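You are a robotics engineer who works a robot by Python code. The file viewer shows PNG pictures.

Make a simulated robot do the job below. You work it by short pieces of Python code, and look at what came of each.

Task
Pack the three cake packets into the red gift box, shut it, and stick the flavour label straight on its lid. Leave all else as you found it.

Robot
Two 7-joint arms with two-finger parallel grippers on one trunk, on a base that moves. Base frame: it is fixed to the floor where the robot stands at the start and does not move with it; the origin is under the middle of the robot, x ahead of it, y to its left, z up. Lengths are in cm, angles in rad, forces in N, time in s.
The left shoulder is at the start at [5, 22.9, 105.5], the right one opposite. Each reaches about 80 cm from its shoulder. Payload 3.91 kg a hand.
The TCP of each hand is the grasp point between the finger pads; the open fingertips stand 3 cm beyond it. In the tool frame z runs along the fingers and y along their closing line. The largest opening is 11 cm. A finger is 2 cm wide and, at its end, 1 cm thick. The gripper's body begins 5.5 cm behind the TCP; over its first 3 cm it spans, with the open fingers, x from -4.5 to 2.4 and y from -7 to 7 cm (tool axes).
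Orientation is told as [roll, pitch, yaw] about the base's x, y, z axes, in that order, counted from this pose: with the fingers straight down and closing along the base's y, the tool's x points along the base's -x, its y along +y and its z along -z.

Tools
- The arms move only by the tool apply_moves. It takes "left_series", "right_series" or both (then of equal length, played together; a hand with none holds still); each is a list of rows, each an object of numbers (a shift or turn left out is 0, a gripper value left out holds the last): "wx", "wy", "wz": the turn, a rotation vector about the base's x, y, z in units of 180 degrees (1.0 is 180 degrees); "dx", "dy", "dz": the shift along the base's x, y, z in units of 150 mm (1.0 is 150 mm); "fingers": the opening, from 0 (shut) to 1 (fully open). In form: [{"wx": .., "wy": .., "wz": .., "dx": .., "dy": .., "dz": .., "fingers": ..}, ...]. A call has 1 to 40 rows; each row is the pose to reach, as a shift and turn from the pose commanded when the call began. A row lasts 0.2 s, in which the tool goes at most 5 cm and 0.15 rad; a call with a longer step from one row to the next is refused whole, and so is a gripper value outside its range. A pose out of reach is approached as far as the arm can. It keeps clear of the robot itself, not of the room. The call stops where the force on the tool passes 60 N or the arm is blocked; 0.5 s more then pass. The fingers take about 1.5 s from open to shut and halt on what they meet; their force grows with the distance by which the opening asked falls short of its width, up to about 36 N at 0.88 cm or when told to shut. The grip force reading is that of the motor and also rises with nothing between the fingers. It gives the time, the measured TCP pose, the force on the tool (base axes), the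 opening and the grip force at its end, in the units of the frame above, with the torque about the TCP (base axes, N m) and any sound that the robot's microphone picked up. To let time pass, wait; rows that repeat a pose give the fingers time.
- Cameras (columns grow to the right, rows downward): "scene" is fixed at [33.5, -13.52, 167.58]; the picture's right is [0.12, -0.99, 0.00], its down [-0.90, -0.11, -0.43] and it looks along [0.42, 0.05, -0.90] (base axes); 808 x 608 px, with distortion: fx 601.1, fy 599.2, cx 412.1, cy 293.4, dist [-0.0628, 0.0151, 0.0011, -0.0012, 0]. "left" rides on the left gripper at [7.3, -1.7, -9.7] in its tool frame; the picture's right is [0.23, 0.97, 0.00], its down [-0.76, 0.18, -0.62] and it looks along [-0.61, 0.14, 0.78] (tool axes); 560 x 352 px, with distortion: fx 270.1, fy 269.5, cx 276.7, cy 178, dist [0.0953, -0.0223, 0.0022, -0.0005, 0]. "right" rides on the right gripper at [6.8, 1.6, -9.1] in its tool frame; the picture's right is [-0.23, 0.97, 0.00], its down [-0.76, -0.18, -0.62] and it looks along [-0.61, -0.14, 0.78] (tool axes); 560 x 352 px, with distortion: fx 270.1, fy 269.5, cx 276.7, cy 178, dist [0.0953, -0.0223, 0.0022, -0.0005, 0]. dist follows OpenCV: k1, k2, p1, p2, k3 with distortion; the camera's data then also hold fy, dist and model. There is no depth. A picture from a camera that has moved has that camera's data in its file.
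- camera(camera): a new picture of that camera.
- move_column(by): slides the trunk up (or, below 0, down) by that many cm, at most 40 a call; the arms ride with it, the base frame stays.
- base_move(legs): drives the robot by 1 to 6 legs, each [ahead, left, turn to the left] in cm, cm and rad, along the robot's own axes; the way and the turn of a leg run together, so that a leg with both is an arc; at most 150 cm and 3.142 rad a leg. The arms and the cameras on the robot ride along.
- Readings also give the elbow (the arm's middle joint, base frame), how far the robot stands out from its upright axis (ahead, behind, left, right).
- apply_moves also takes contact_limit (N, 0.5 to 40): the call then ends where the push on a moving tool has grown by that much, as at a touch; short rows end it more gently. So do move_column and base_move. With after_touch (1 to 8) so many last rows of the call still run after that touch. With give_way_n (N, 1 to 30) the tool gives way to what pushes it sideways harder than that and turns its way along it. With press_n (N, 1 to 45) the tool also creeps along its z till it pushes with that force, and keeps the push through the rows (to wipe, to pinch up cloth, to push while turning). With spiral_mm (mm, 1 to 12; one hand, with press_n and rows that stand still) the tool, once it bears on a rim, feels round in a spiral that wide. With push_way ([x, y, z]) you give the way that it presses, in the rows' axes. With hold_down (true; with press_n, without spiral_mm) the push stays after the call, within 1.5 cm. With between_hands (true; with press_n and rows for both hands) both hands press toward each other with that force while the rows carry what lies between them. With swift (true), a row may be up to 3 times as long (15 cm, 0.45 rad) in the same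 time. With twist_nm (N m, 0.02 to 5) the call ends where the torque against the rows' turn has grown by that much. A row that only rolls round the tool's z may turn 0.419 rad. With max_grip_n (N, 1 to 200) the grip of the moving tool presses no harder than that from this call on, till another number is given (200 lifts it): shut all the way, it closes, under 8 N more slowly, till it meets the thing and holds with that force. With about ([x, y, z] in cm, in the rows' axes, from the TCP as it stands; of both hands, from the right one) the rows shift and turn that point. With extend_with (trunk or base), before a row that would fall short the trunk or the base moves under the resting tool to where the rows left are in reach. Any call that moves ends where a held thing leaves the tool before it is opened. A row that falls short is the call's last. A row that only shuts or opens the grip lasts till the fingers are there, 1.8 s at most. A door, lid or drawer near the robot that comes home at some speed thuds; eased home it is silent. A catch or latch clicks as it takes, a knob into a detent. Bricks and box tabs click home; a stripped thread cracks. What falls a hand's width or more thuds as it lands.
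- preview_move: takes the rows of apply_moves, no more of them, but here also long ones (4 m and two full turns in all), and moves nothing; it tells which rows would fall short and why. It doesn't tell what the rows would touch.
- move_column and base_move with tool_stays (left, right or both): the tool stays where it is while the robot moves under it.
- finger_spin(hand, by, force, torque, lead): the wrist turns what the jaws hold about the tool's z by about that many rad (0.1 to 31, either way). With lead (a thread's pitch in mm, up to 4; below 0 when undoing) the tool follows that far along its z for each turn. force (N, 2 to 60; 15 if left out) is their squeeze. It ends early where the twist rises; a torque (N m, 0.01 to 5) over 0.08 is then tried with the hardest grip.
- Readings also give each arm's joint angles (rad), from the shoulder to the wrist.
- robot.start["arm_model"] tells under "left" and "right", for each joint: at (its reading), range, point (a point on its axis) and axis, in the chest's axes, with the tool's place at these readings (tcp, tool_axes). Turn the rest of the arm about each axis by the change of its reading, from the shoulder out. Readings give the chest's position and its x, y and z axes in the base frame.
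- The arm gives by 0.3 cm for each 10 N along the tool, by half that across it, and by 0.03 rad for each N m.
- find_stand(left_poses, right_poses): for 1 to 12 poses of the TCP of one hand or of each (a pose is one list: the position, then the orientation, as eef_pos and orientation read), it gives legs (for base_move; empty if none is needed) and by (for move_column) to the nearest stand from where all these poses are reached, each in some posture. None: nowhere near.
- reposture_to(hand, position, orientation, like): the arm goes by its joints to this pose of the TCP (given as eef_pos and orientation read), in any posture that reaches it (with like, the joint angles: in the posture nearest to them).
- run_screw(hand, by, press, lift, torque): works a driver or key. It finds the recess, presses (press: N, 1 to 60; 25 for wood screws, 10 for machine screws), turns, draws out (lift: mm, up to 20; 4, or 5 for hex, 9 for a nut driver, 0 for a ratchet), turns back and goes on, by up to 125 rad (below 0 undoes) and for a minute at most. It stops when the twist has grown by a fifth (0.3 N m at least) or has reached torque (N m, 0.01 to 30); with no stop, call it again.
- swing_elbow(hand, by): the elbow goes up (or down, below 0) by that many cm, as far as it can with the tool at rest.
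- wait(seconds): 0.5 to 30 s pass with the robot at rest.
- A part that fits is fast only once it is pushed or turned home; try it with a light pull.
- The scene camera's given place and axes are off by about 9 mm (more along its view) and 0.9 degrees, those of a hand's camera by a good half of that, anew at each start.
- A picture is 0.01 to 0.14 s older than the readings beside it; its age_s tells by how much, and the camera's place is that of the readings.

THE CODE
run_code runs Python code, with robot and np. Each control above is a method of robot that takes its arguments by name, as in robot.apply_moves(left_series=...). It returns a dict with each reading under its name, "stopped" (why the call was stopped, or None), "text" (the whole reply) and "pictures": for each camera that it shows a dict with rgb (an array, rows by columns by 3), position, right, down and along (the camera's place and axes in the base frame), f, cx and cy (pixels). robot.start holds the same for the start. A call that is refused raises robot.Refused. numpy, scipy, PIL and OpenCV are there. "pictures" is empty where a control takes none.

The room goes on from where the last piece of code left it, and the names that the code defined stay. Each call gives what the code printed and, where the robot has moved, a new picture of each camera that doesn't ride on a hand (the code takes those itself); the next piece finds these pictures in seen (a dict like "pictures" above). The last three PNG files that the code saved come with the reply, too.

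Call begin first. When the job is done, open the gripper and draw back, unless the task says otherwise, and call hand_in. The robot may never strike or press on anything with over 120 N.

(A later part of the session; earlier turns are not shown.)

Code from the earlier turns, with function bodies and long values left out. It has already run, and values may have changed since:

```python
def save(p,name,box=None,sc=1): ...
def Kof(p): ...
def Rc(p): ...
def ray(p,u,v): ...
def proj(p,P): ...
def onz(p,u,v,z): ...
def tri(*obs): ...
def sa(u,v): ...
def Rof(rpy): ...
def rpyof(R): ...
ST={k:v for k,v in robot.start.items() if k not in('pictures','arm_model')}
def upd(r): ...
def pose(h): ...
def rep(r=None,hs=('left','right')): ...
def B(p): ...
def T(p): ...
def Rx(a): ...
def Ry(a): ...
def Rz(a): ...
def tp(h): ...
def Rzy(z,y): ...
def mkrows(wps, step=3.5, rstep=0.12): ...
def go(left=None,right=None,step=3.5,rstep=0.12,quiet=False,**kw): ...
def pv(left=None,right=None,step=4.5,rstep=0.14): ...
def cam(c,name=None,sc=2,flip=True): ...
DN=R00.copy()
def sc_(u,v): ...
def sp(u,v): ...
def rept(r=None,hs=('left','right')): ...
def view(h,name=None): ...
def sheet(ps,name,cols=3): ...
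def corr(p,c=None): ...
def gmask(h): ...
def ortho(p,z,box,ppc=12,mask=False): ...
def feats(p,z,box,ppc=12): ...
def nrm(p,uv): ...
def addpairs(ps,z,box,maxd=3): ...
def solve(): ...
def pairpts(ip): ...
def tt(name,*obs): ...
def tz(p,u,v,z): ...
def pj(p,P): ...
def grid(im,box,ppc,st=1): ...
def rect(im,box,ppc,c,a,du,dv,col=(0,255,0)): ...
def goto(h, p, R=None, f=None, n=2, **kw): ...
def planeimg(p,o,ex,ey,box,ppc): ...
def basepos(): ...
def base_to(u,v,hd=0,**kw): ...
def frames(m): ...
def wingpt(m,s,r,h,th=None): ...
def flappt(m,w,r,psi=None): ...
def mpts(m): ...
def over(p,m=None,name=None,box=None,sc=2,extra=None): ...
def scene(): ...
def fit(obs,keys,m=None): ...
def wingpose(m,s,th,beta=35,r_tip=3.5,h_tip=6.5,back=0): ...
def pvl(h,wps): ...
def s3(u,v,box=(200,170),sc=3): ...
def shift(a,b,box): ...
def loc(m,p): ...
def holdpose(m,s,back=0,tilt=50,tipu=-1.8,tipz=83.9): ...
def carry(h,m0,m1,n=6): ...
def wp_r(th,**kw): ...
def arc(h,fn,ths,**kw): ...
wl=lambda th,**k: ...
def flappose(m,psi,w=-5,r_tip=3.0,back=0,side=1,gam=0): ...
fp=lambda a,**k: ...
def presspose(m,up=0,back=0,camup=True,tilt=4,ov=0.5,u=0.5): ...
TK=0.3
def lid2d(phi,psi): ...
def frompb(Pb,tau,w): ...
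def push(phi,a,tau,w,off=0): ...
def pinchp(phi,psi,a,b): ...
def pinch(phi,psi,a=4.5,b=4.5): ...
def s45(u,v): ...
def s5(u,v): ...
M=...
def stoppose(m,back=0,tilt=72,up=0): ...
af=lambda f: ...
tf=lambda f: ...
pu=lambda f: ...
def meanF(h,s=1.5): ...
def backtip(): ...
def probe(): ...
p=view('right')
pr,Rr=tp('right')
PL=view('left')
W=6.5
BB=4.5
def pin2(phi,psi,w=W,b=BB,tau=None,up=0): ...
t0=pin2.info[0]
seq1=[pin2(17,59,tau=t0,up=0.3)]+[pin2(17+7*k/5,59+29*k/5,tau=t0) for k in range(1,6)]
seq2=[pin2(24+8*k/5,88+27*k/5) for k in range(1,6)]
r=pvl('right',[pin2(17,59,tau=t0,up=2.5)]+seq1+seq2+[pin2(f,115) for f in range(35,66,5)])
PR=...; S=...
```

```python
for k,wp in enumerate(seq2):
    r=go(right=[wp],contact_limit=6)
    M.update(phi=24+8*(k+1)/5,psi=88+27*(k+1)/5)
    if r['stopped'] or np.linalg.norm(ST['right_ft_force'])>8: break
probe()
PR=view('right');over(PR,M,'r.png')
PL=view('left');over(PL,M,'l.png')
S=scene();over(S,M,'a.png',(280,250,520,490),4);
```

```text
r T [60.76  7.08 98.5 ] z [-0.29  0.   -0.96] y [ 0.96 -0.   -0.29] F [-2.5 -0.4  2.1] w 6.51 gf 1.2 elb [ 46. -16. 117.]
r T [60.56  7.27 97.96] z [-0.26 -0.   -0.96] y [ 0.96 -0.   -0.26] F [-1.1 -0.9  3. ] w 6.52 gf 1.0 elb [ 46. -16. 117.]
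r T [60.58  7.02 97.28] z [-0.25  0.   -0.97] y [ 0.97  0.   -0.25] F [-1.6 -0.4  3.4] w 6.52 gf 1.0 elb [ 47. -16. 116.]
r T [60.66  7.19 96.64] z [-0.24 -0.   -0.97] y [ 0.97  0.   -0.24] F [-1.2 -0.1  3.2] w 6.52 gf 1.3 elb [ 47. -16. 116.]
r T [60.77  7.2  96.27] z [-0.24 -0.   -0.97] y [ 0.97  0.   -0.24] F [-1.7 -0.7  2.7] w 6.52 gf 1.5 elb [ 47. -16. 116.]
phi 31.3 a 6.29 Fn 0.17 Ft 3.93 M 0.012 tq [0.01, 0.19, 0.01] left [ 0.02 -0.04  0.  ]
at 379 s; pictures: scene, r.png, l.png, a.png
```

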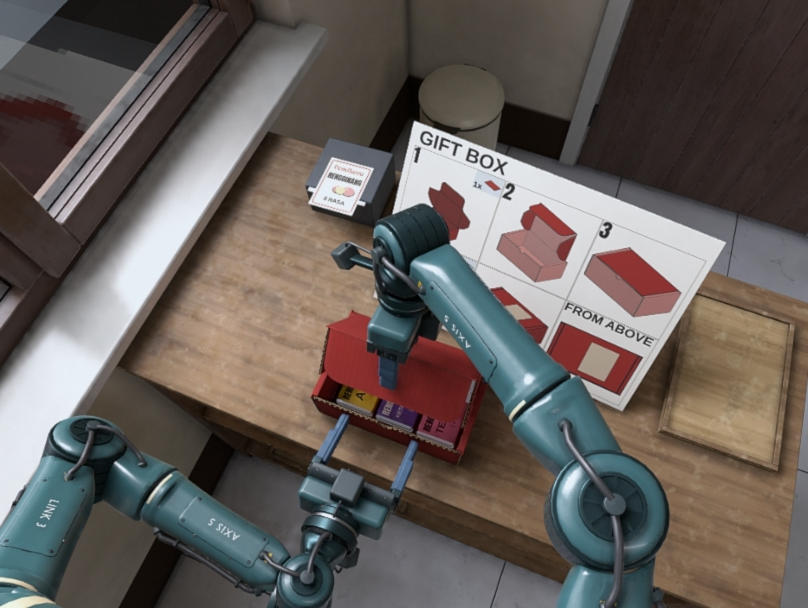

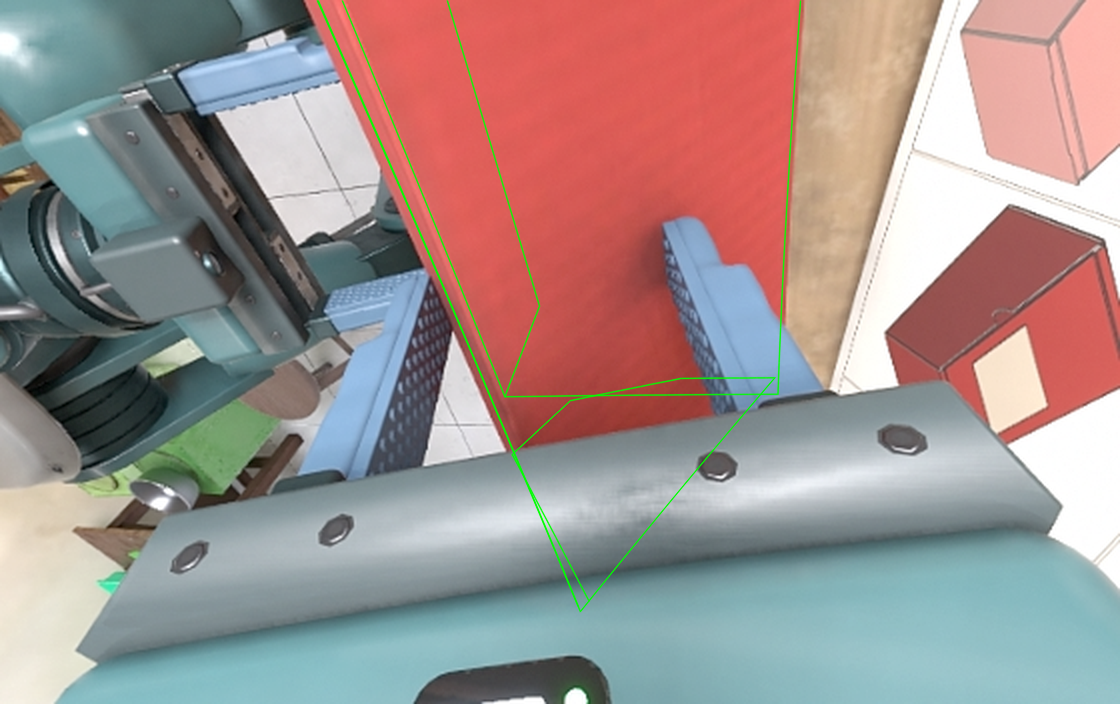

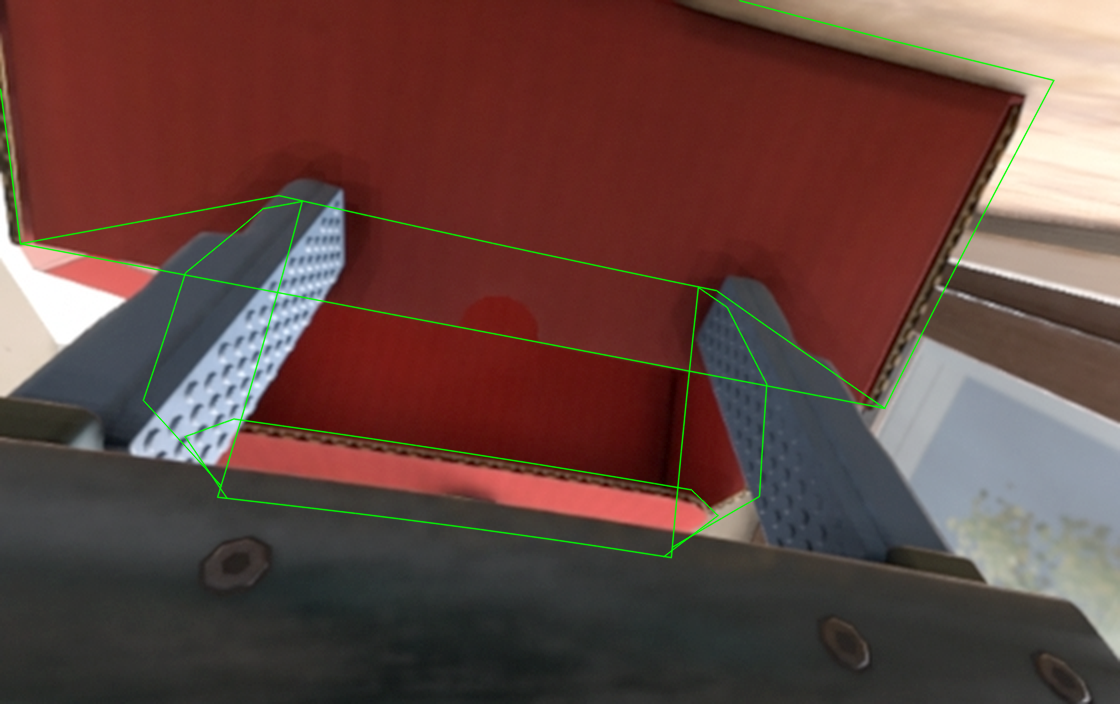

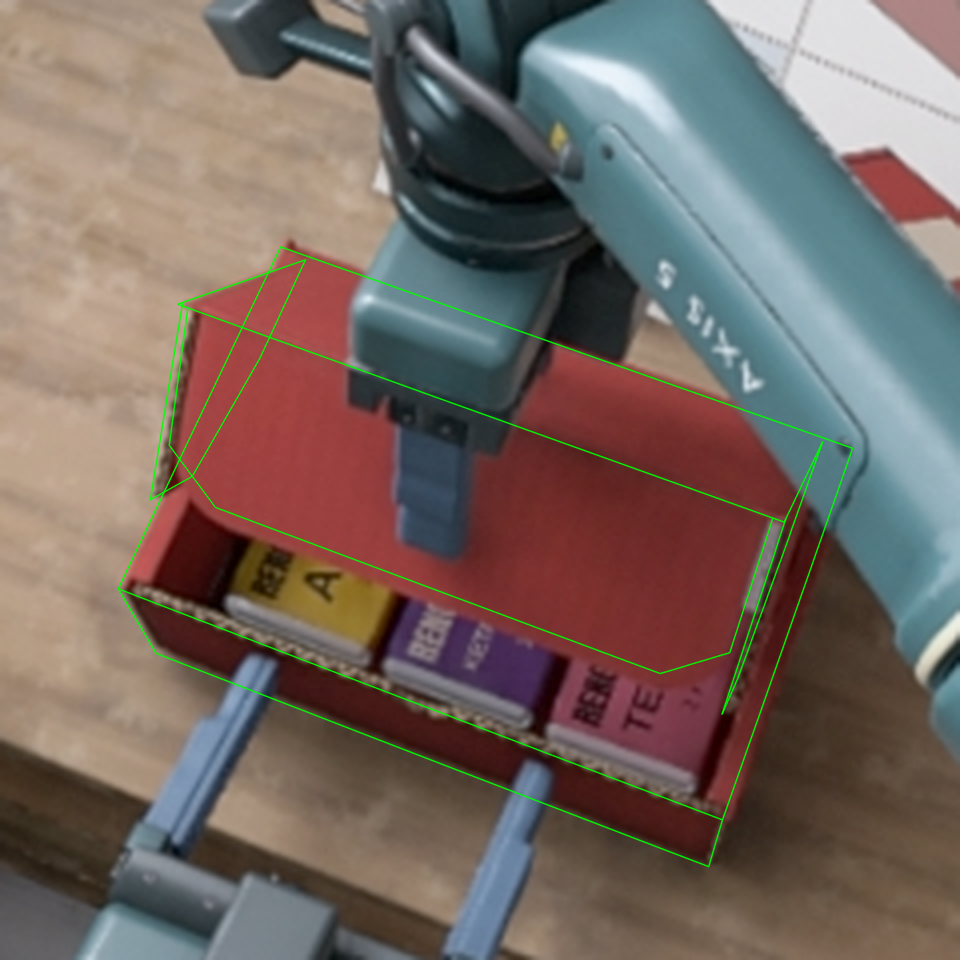

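```python
M.update(u=60.05)
for f in (35,38,41,44,48):
    r=go(right=[pin2(f,117)],contact_limit=6)
    M.update(phi=f,psi=115)
    if r['stopped'] or np.linalg.norm(ST['right_ft_force'])>8: break
probe()
PR=view('right');over(PR,M,'r.png')
PL=view('left');over(PL,M,'l.png')
S=scene();over(S,M,'a.png',(280,250,520,490),4);
```

```text
r T [60.36  7.12 95.7 ] z [-0.2   0.   -0.98] y [ 0.98  0.   -0.2 ] F [-2.4  1.2  3.7] w 6.52 gf 1.7 elb [ 47. -17. 116.]
r T [59.97  7.23 95.35] z [-0.16  0.   -0.99] y [ 0.99 -0.   -0.16] F [-2.3 -0.5  3.2] w 6.52 gf 1.0 elb [ 47. -18. 116.]
r T [59.8   7.01 95.03] z [-0.1  0.  -1. ] y [ 1.   0.  -0.1] F [-2.1 -0.2  3.2] w 6.52 gf 1.0 elb [ 47. -19. 117.]
r T [59.25  7.01 94.56] z [-0.05 -0.01 -1.  ] y [ 1.   -0.   -0.05] F [-0.2 -1.6  2.3] w 6.59 gf 2.9 elb [ 47. -19. 117.]
r T [58.45  7.33 94.15] z [ 0.02  0.01 -1.  ] y [1.   0.   0.02] F [-1.2 -0.6  4.2] w 6.53 gf 2.2 elb [ 47. -20. 118.]
phi 48.4 a 6.40 Fn 2.31 Ft 3.24 M 0.161 tq [-0.05, -0.07, -0.03] left [ 0.24 -0.04  0.09]
at 385 s; pictures: scene, r.png, l.png, a.png
```

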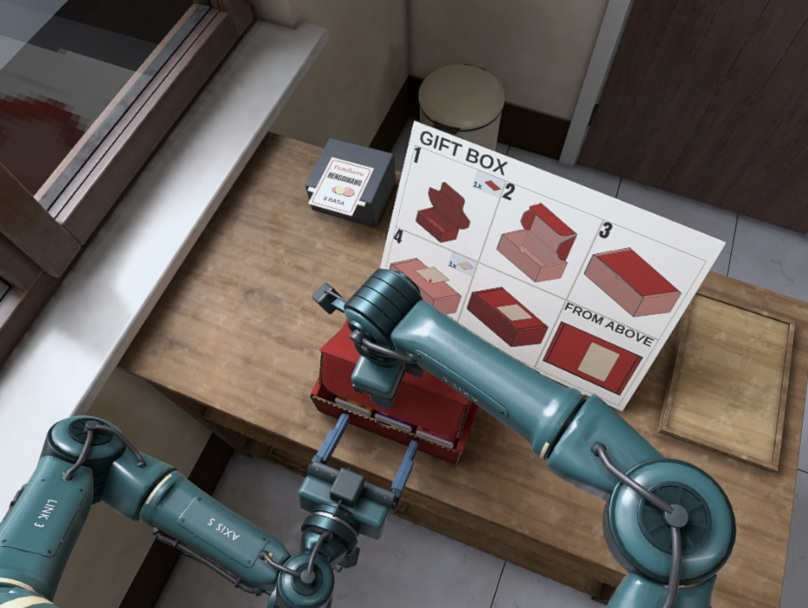

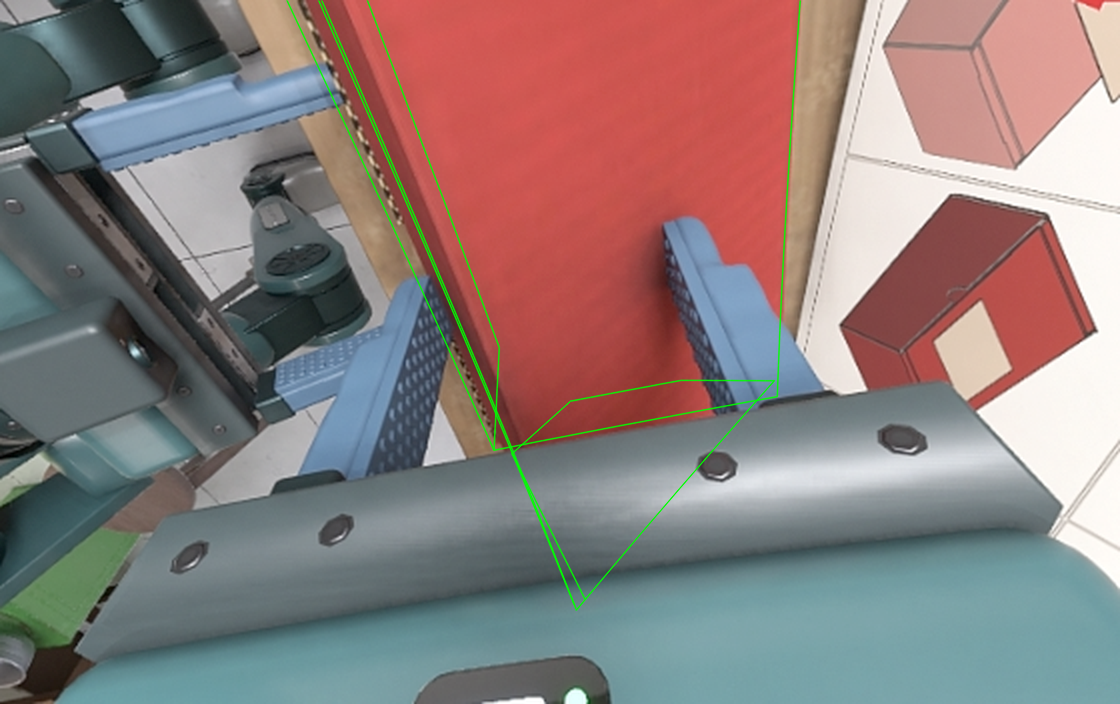

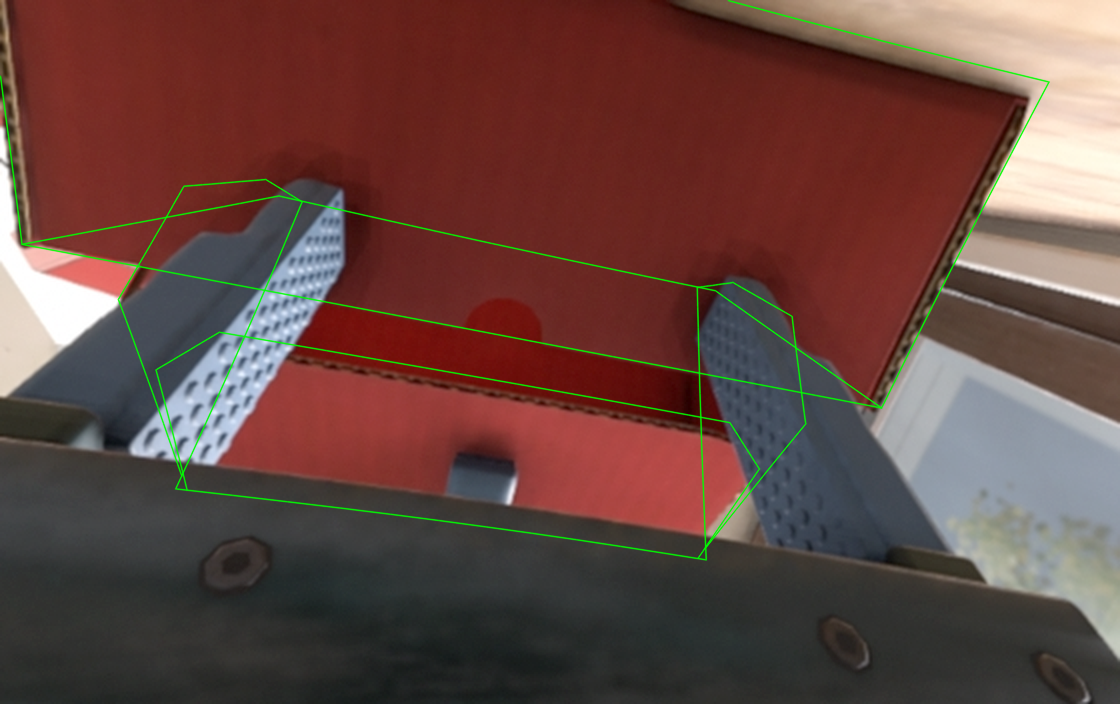

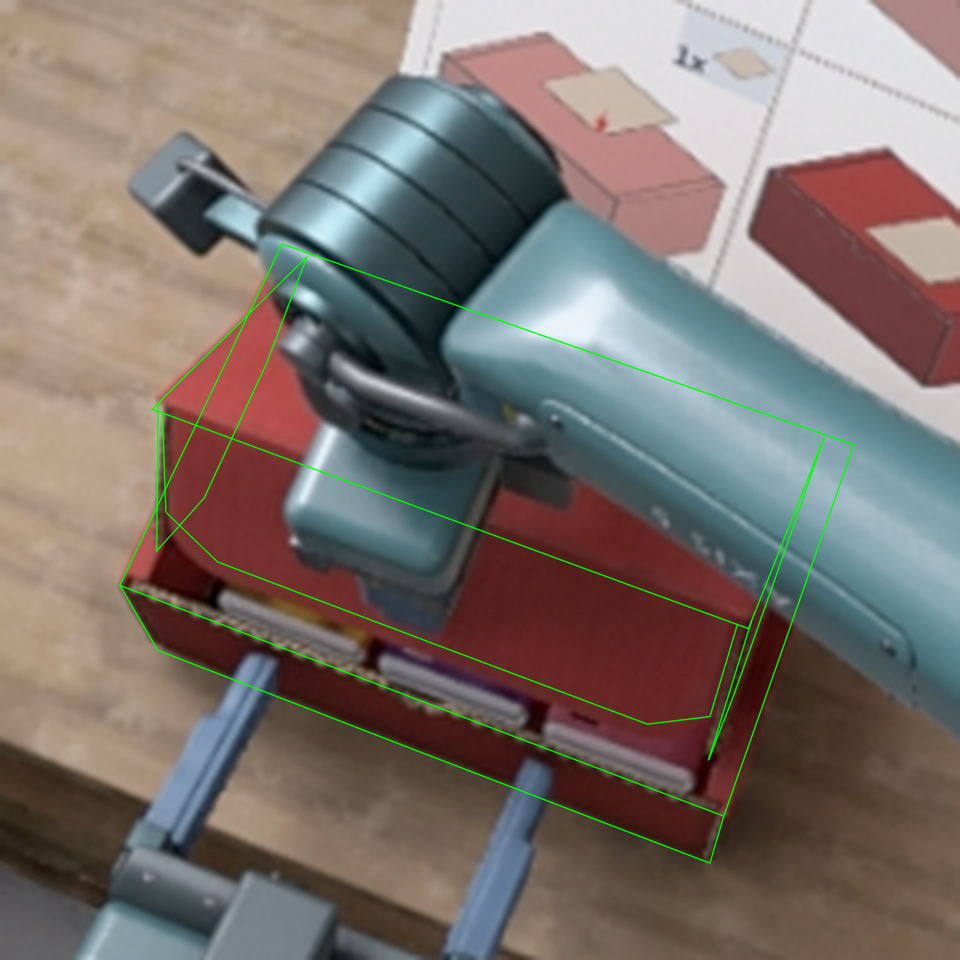

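```python
def edge2d(*obs):
    A_=[];b_=[]
    for p_,u,v in obs:
        o,d=ray(corr(p_),u,v);o=T(o)[[0,2]];d=T(d)[[0,2]];n=np.array([-d[1],d[0]])/np.linalg.norm(d);A_.append(n);b_.append(n@o)
    return np.linalg.lstsq(np.array(A_),np.array(b_),rcond=None)[0]
def br(p_,box,sc,name,g=0.6):
    save(np.clip(255*(p_['rgb']/255.*1.5)**g,0,255).astype(np.uint8),name,box,sc)
br(S,(310,370,470,460),7,'a.png')
br(PL,(170,140,370,260),6,'b.png')
s4=lambda u,v:s3(u,v,(280,250),4)
print('flap tip',edge2d((PL,500/2,394/2),(S,*s4(500,680))),'front wall top outer',edge2d((PL,560/2,347/2),(S,*s4(500,738))),'hinge',frames(M)[2])
```

```text
flap tip [54.28 88.56] front wall top outer [52.99 86.31] hinge [66.75  6.85 86.35]
at 385 s; pictures: a.png, b.png
```

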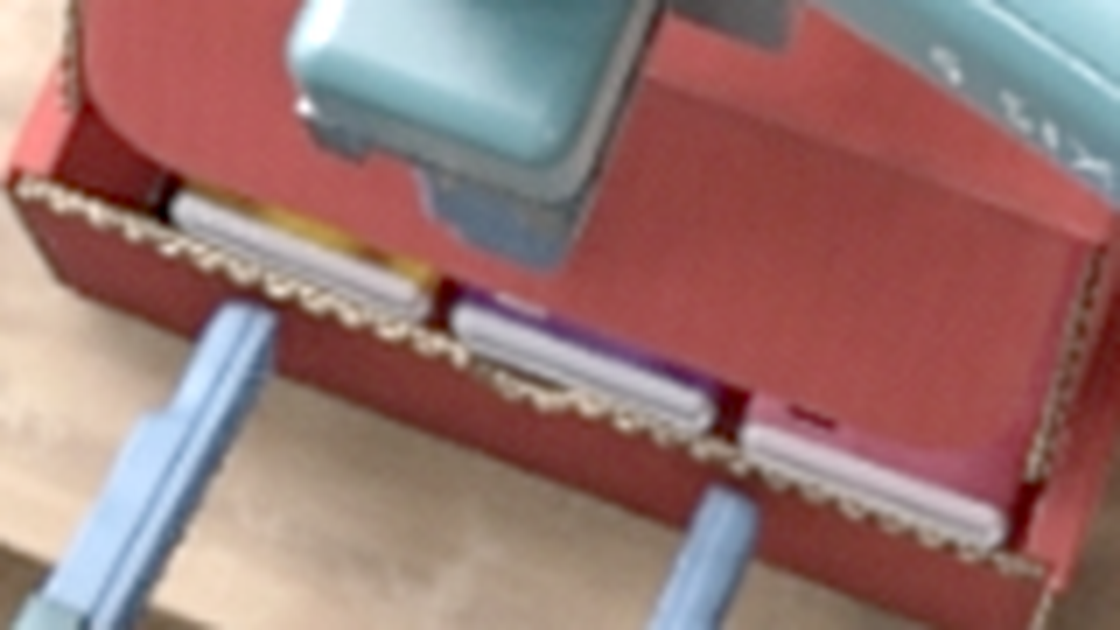

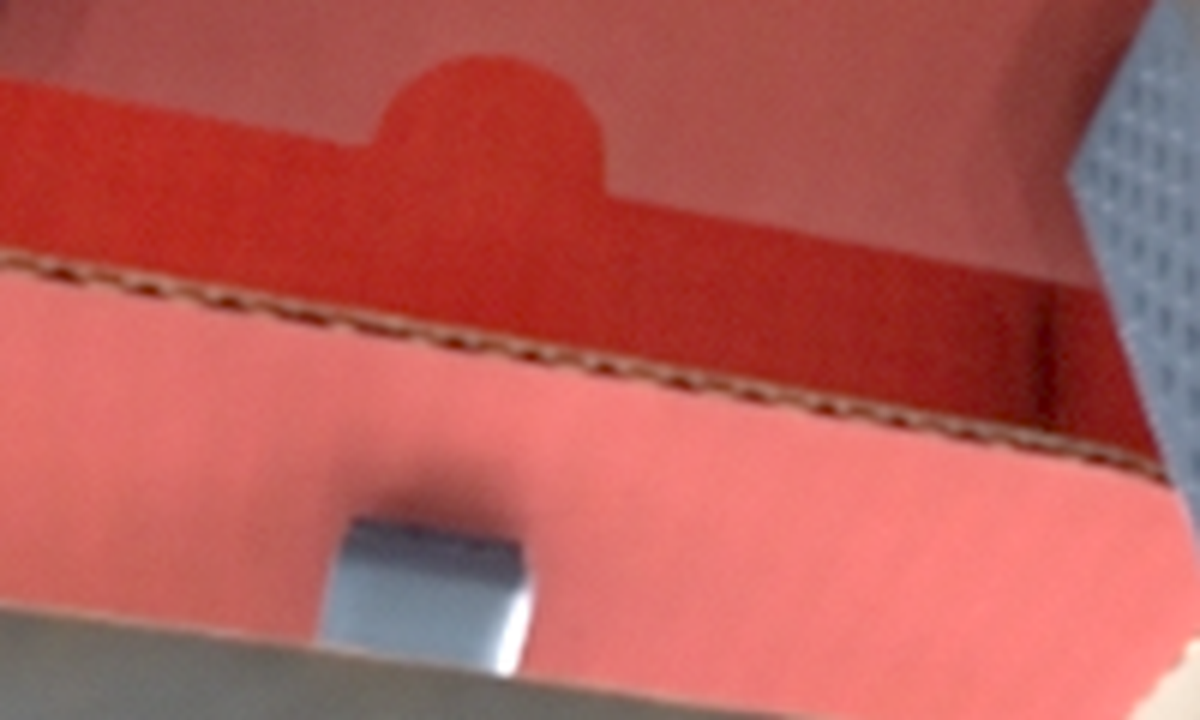

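```python
for fs in ([51,54,57],[60,62],[64,66]):
    r=go(right=[pin2(f,117) for f in fs],contact_limit=6)
    M.update(phi=fs[-1]-1,psi=113)
    if r['stopped'] or np.linalg.norm(ST['right_ft_force'])>8: break
probe()
PR=view('right');over(PR,M,'r.png')
PL=view('left');br(PL,(120,100,420,270),4,'l.png')
S=scene();br(S,(300,340,490,470),6,'a.png')
```

```text
r T [57.44  7.19 92.7 ] z [ 0.17  0.   -0.98] y [0.98 0.01 0.17] F [-0.8 -0.1  3. ] w 6.55 gf 2.0 elb [ 47. -21. 118.]
r T [56.92  6.95 91.89] z [ 0.26  0.   -0.97] y [ 0.97 -0.    0.26] F [-0.6  1.   2.1] w 6.51 gf 2.1 elb [ 47. -21. 119.]
r T [56.64  7.16 91.16] z [ 0.33 -0.   -0.94] y [ 0.94 -0.01  0.33] F [-1.4 -2.8  2.3] w 6.52 gf 1.8 elb [ 47. -21. 119.]
phi 65.9 a 6.57 Fn 1.91 Ft 0.81 M 0.129 tq [-0.03, -0.07, -0.06] left [0.04 0.25 0.15]
at 389 s; pictures: scene, r.png, l.png, a.png
```

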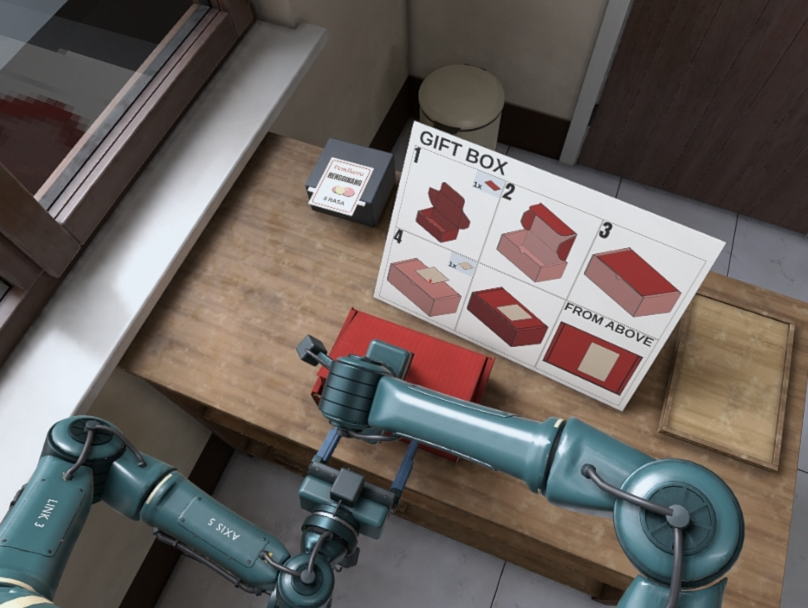

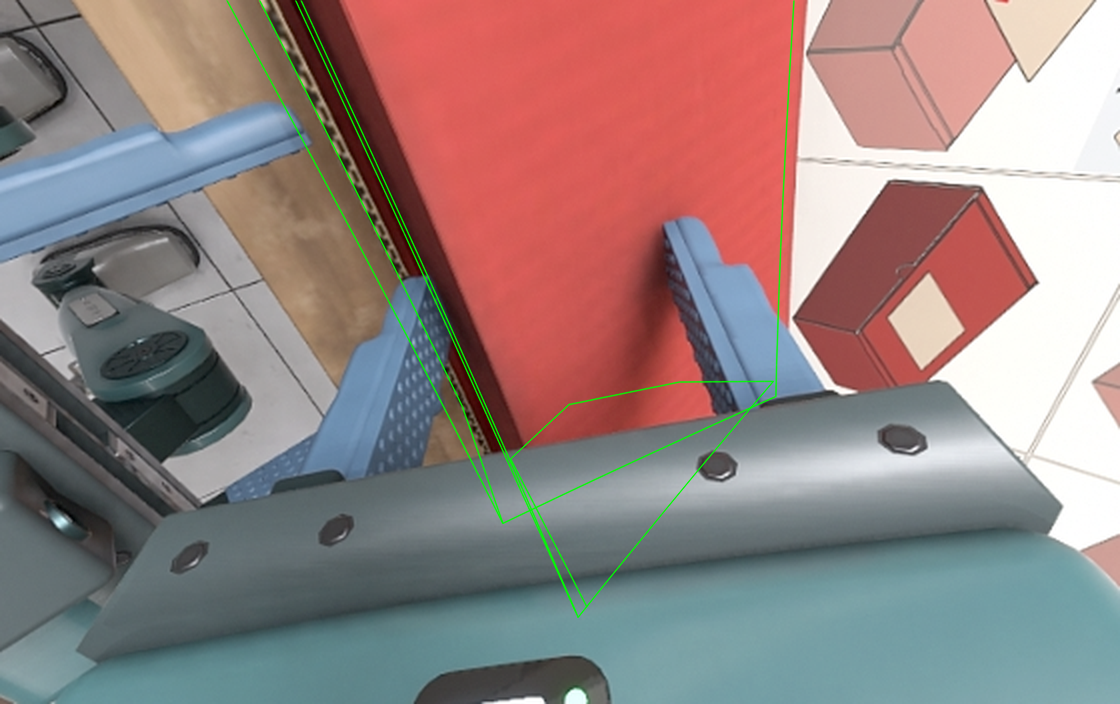

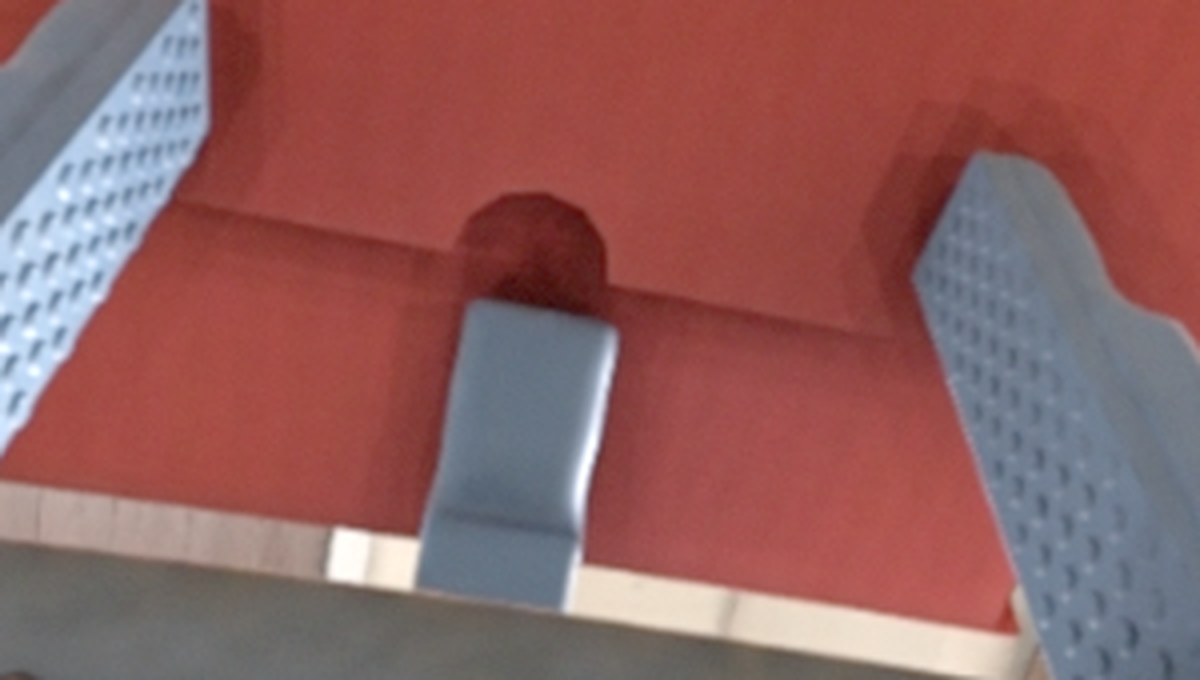

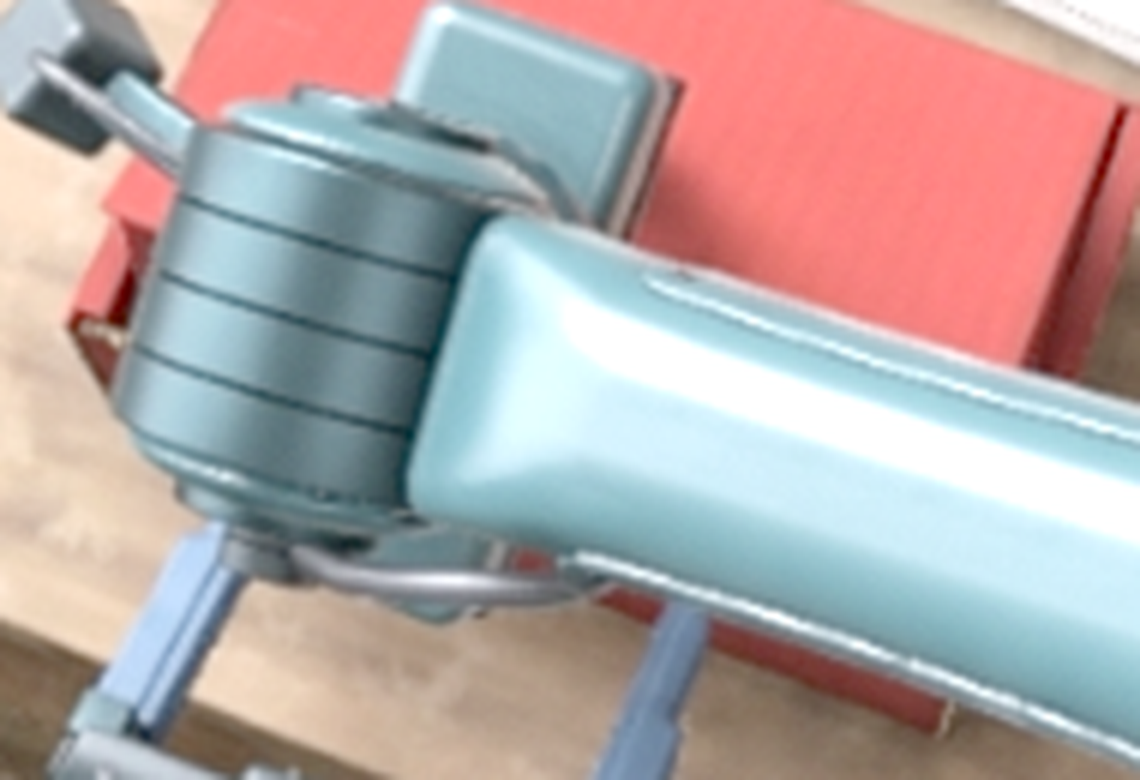

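```python
r=go(right=[push(67,5.8,16,6.5)[:2],push(68,5.0,12,6.5)[:2],push(69,4.3,8,6.5)[:2]],step=0.5,contact_limit=6);probe()
for fs in ([72,75],[78,81]):
    r=go(right=[push(f,4.3,8*(88-f)/19,6.5)[:2] for f in fs],contact_limit=5)
    M.update(phi=fs[-1],psi=100)
    if probe()>7 or r['stopped']: break
PR=view('right','r.png')
PL=view('left');br(PL,(120,100,420,270),4,'l.png')
```

```text
r T [55.73  7.24 91.49] z [ 0.26  0.   -0.97] y [0.97 0.   0.26] F [-0.   0.9  0.1] w 6.47 gf 0.1 elb [ 47. -21. 118.]
  !! stopped in row 4 (right hand): the held thing left the tool; the commanded pose is now the measured one
phi 68.1 a 5.65 Fn -0.07 Ft 0.16 M -0.005 tq [0.0, -0.01, 0.01] left [-0.27 -0.06 -0.05]
r T [54.31  7.02 91.74] z [ 0.1  -0.   -0.99] y [1.  0.  0.1] F [1.6 0.7 2.3] w 6.53 gf 1.3 elb [ 47. -22. 117.]
phi 75.1 a 4.02 Fn 1.75 Ft -0.12 M 0.163 tq [0.0, -0.07, 0.0] left [-1.67 -0.16 -0.19]
r T [54.7   7.21 90.94] z [ 0.05  0.   -1.  ] y [ 1.   -0.    0.05] F [1.  0.  1.4] w 6.46 gf 0.2 elb [ 47. -21. 116.]
phi 80.5 a 4.51 Fn 1.55 Ft -0.80 M 0.137 tq [-0.01, -0.06, -0.02] left [-0.45 -0.02  0.14]
at 396 s; pictures: scene, r.png, l.png
```

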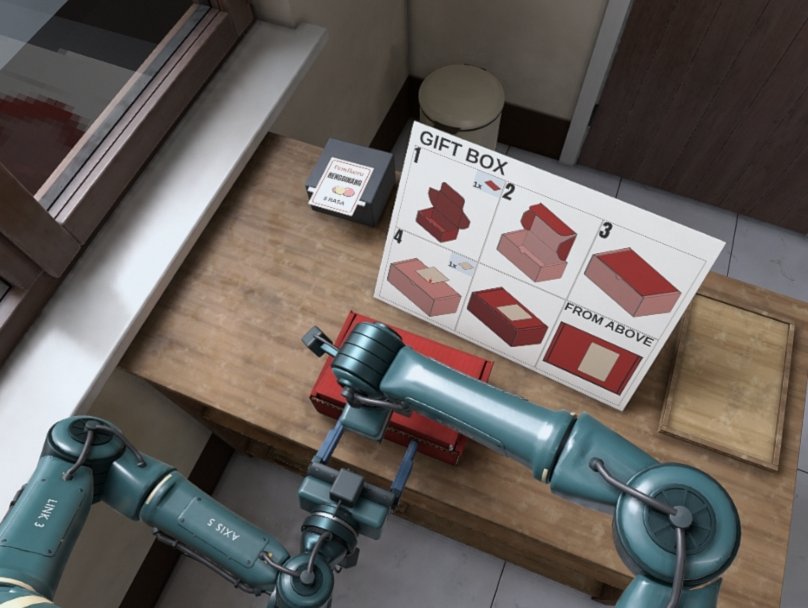

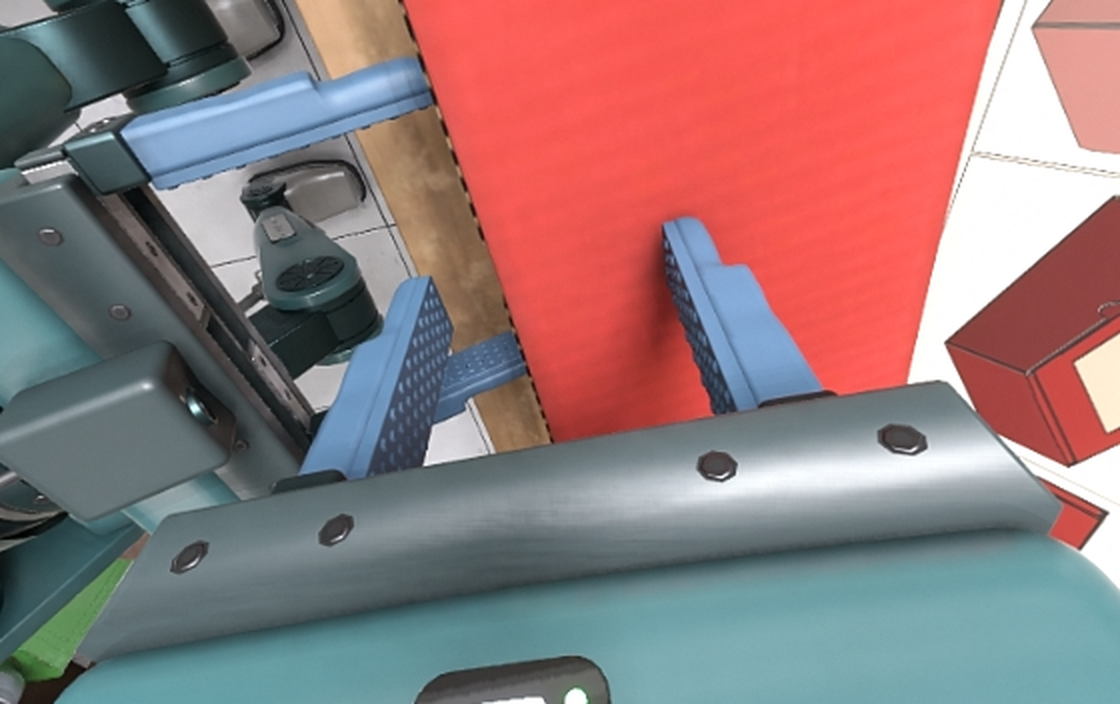

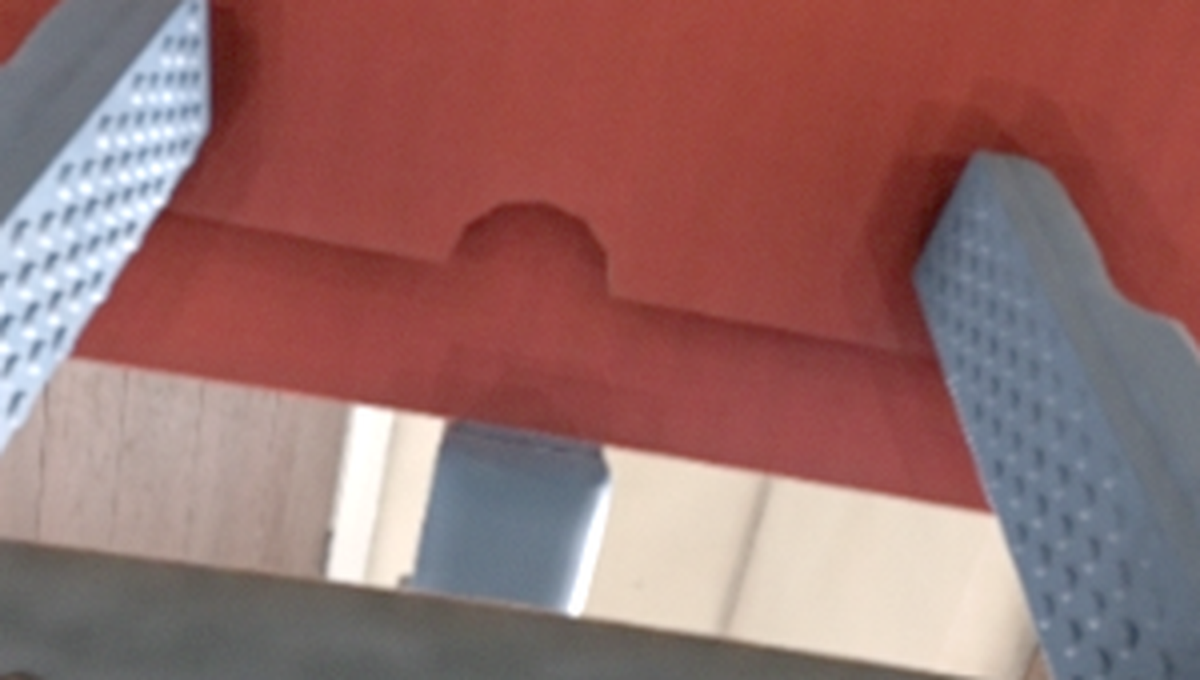

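```python
for fs in ([82,83,84,85],[86,87,88],[89,90,91,92,93]):
    r=go(right=[push(f,4.3,0,6.5)[:2] for f in fs],contact_limit=3)
    if probe()>6 or r['stopped']: break
PR=view('right','r.png')
PL=view('left');br(PL,(0,40,520,270),2.6,'l.png')
```

```text
r T [54.53  7.2  90.52] z [-0.01 -0.   -1.  ] y [ 1.    0.   -0.01] F [-1.4  0.8  1.5] w 6.5 gf 0.1 elb [ 47. -21. 116.]
phi 86.1 a 4.38 Fn 1.28 Ft 0.41 M 0.114 tq [-0.01, -0.02, 0.02] left [-0.32  0.04 -0.04]
r T [54.23  7.18 90.09] z [ 0.  0. -1.] y [ 1. -0.  0.] F [0.2 0.5 1.3] w 6.5 gf 0.2 elb [ 47. -21. 116.]
phi 87.3 a 4.06 Fn 1.35 Ft 0.07 M 0.125 tq [-0.03, -0.03, 0.0] left [-0.28  0.03  0.07]
r T [54.6   7.15 89.13] z [-0. -0. -1.] y [ 1. -0. -0.] F [-0.5 -0.2  1.9] w 6.5 gf 0.0 elb [ 47. -21. 115.]
phi 93.4 a 4.45 Fn 1.57 Ft 0.06 M 0.139 tq [0.0, -0.06, 0.0] left [-0.19 -0.06 -0.01]
at 404 s; pictures: scene, r.png, l.png
```

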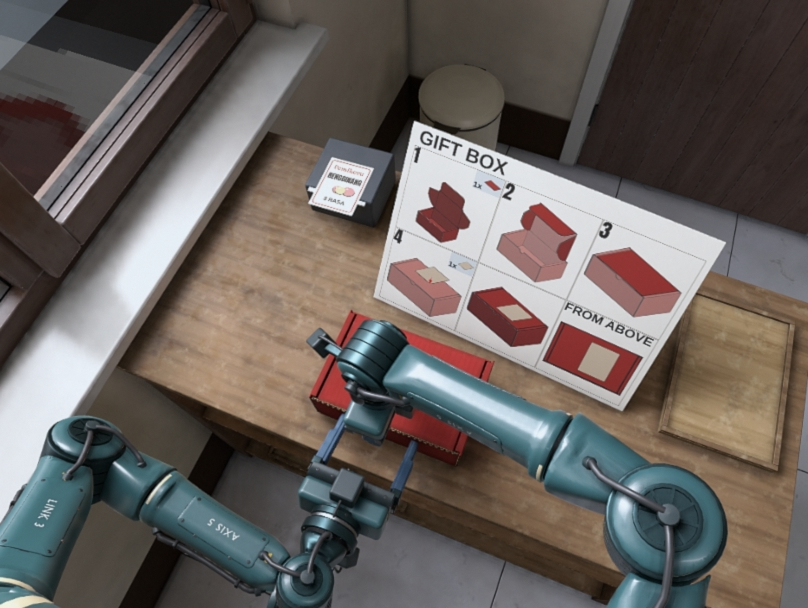

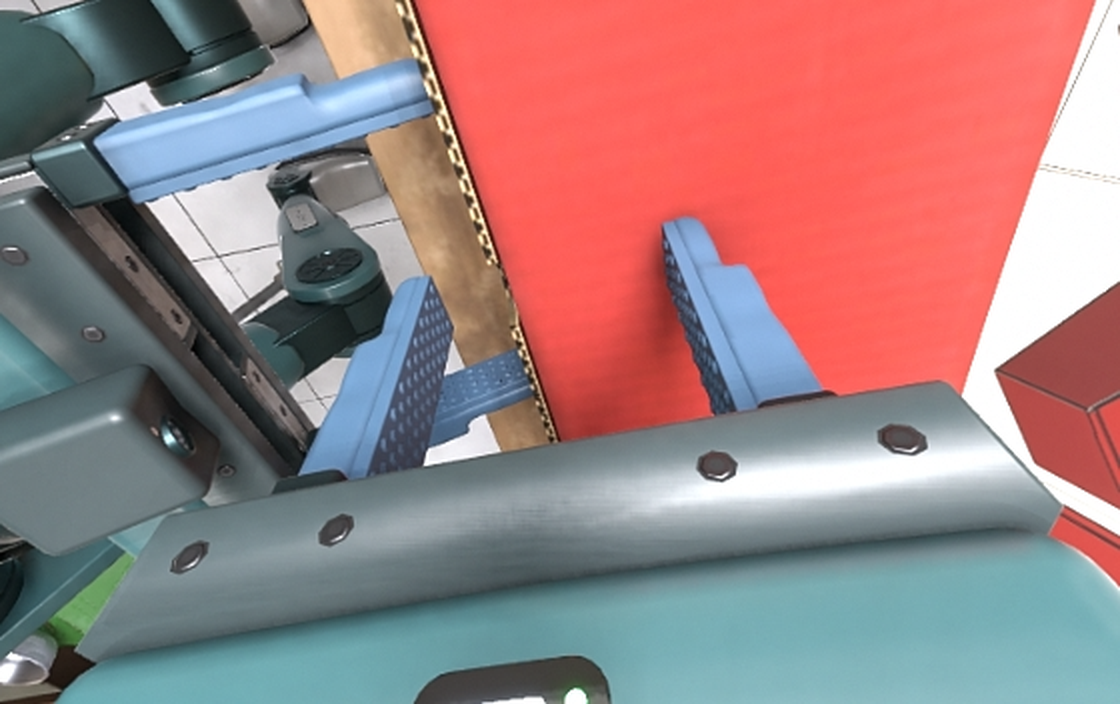

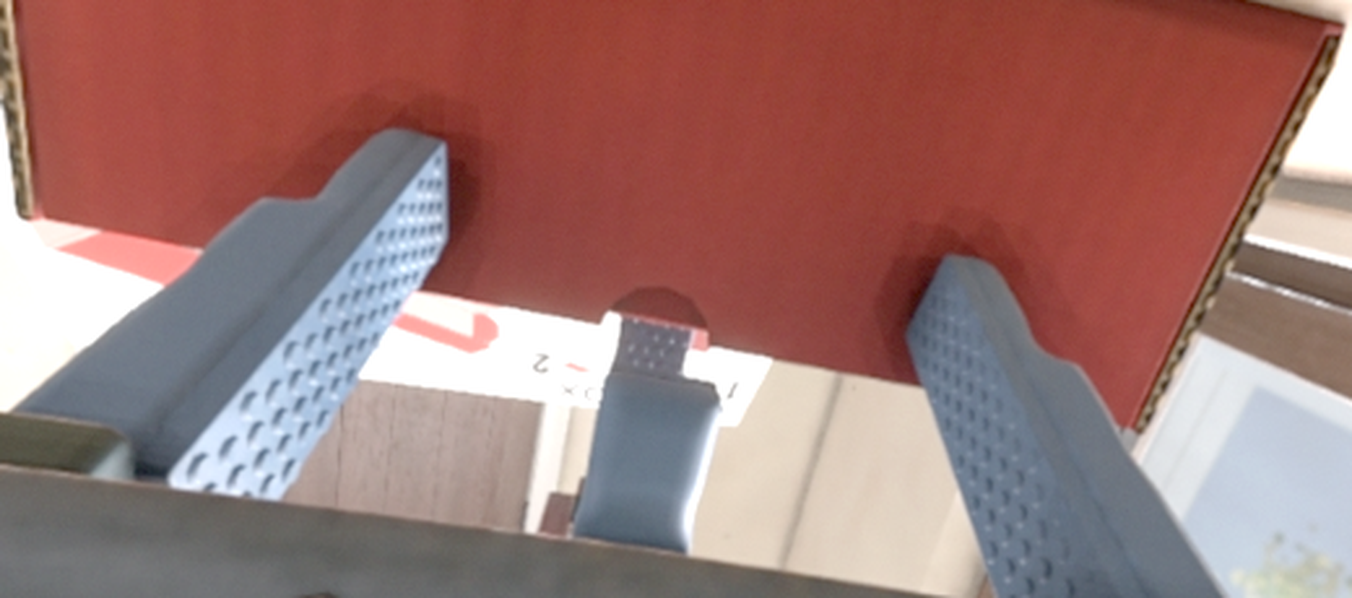

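```python
pr,Rr=tp('right')
go(right=[(pr+[0,0,1.5],Rr),(pr+[1,0,7],Rr)],step=0.8)
go(right=[((57,-18,104),Rz(-90)@DN)],quiet=True)
r=upd(robot.wait(seconds=3))
PL=view('left');br(PL,(0,40,520,270),2.6,'l.png')
S=scene();over(S,dict(M,phi=90,psi=90),'b.png',(280,280,520,490),4);save(S,'a.png',(280,280,520,490),4.5)
```

```text
r T [55.63  7.12 96.32] z [-0.  0. -1.] y [ 1. -0. -0.] F [0.2 0.4 0. ] w 6.5 gf 0.1 elb [ 47. -22. 119.]
at 411 s; pictures: scene, l.png, b.png, a.png
```

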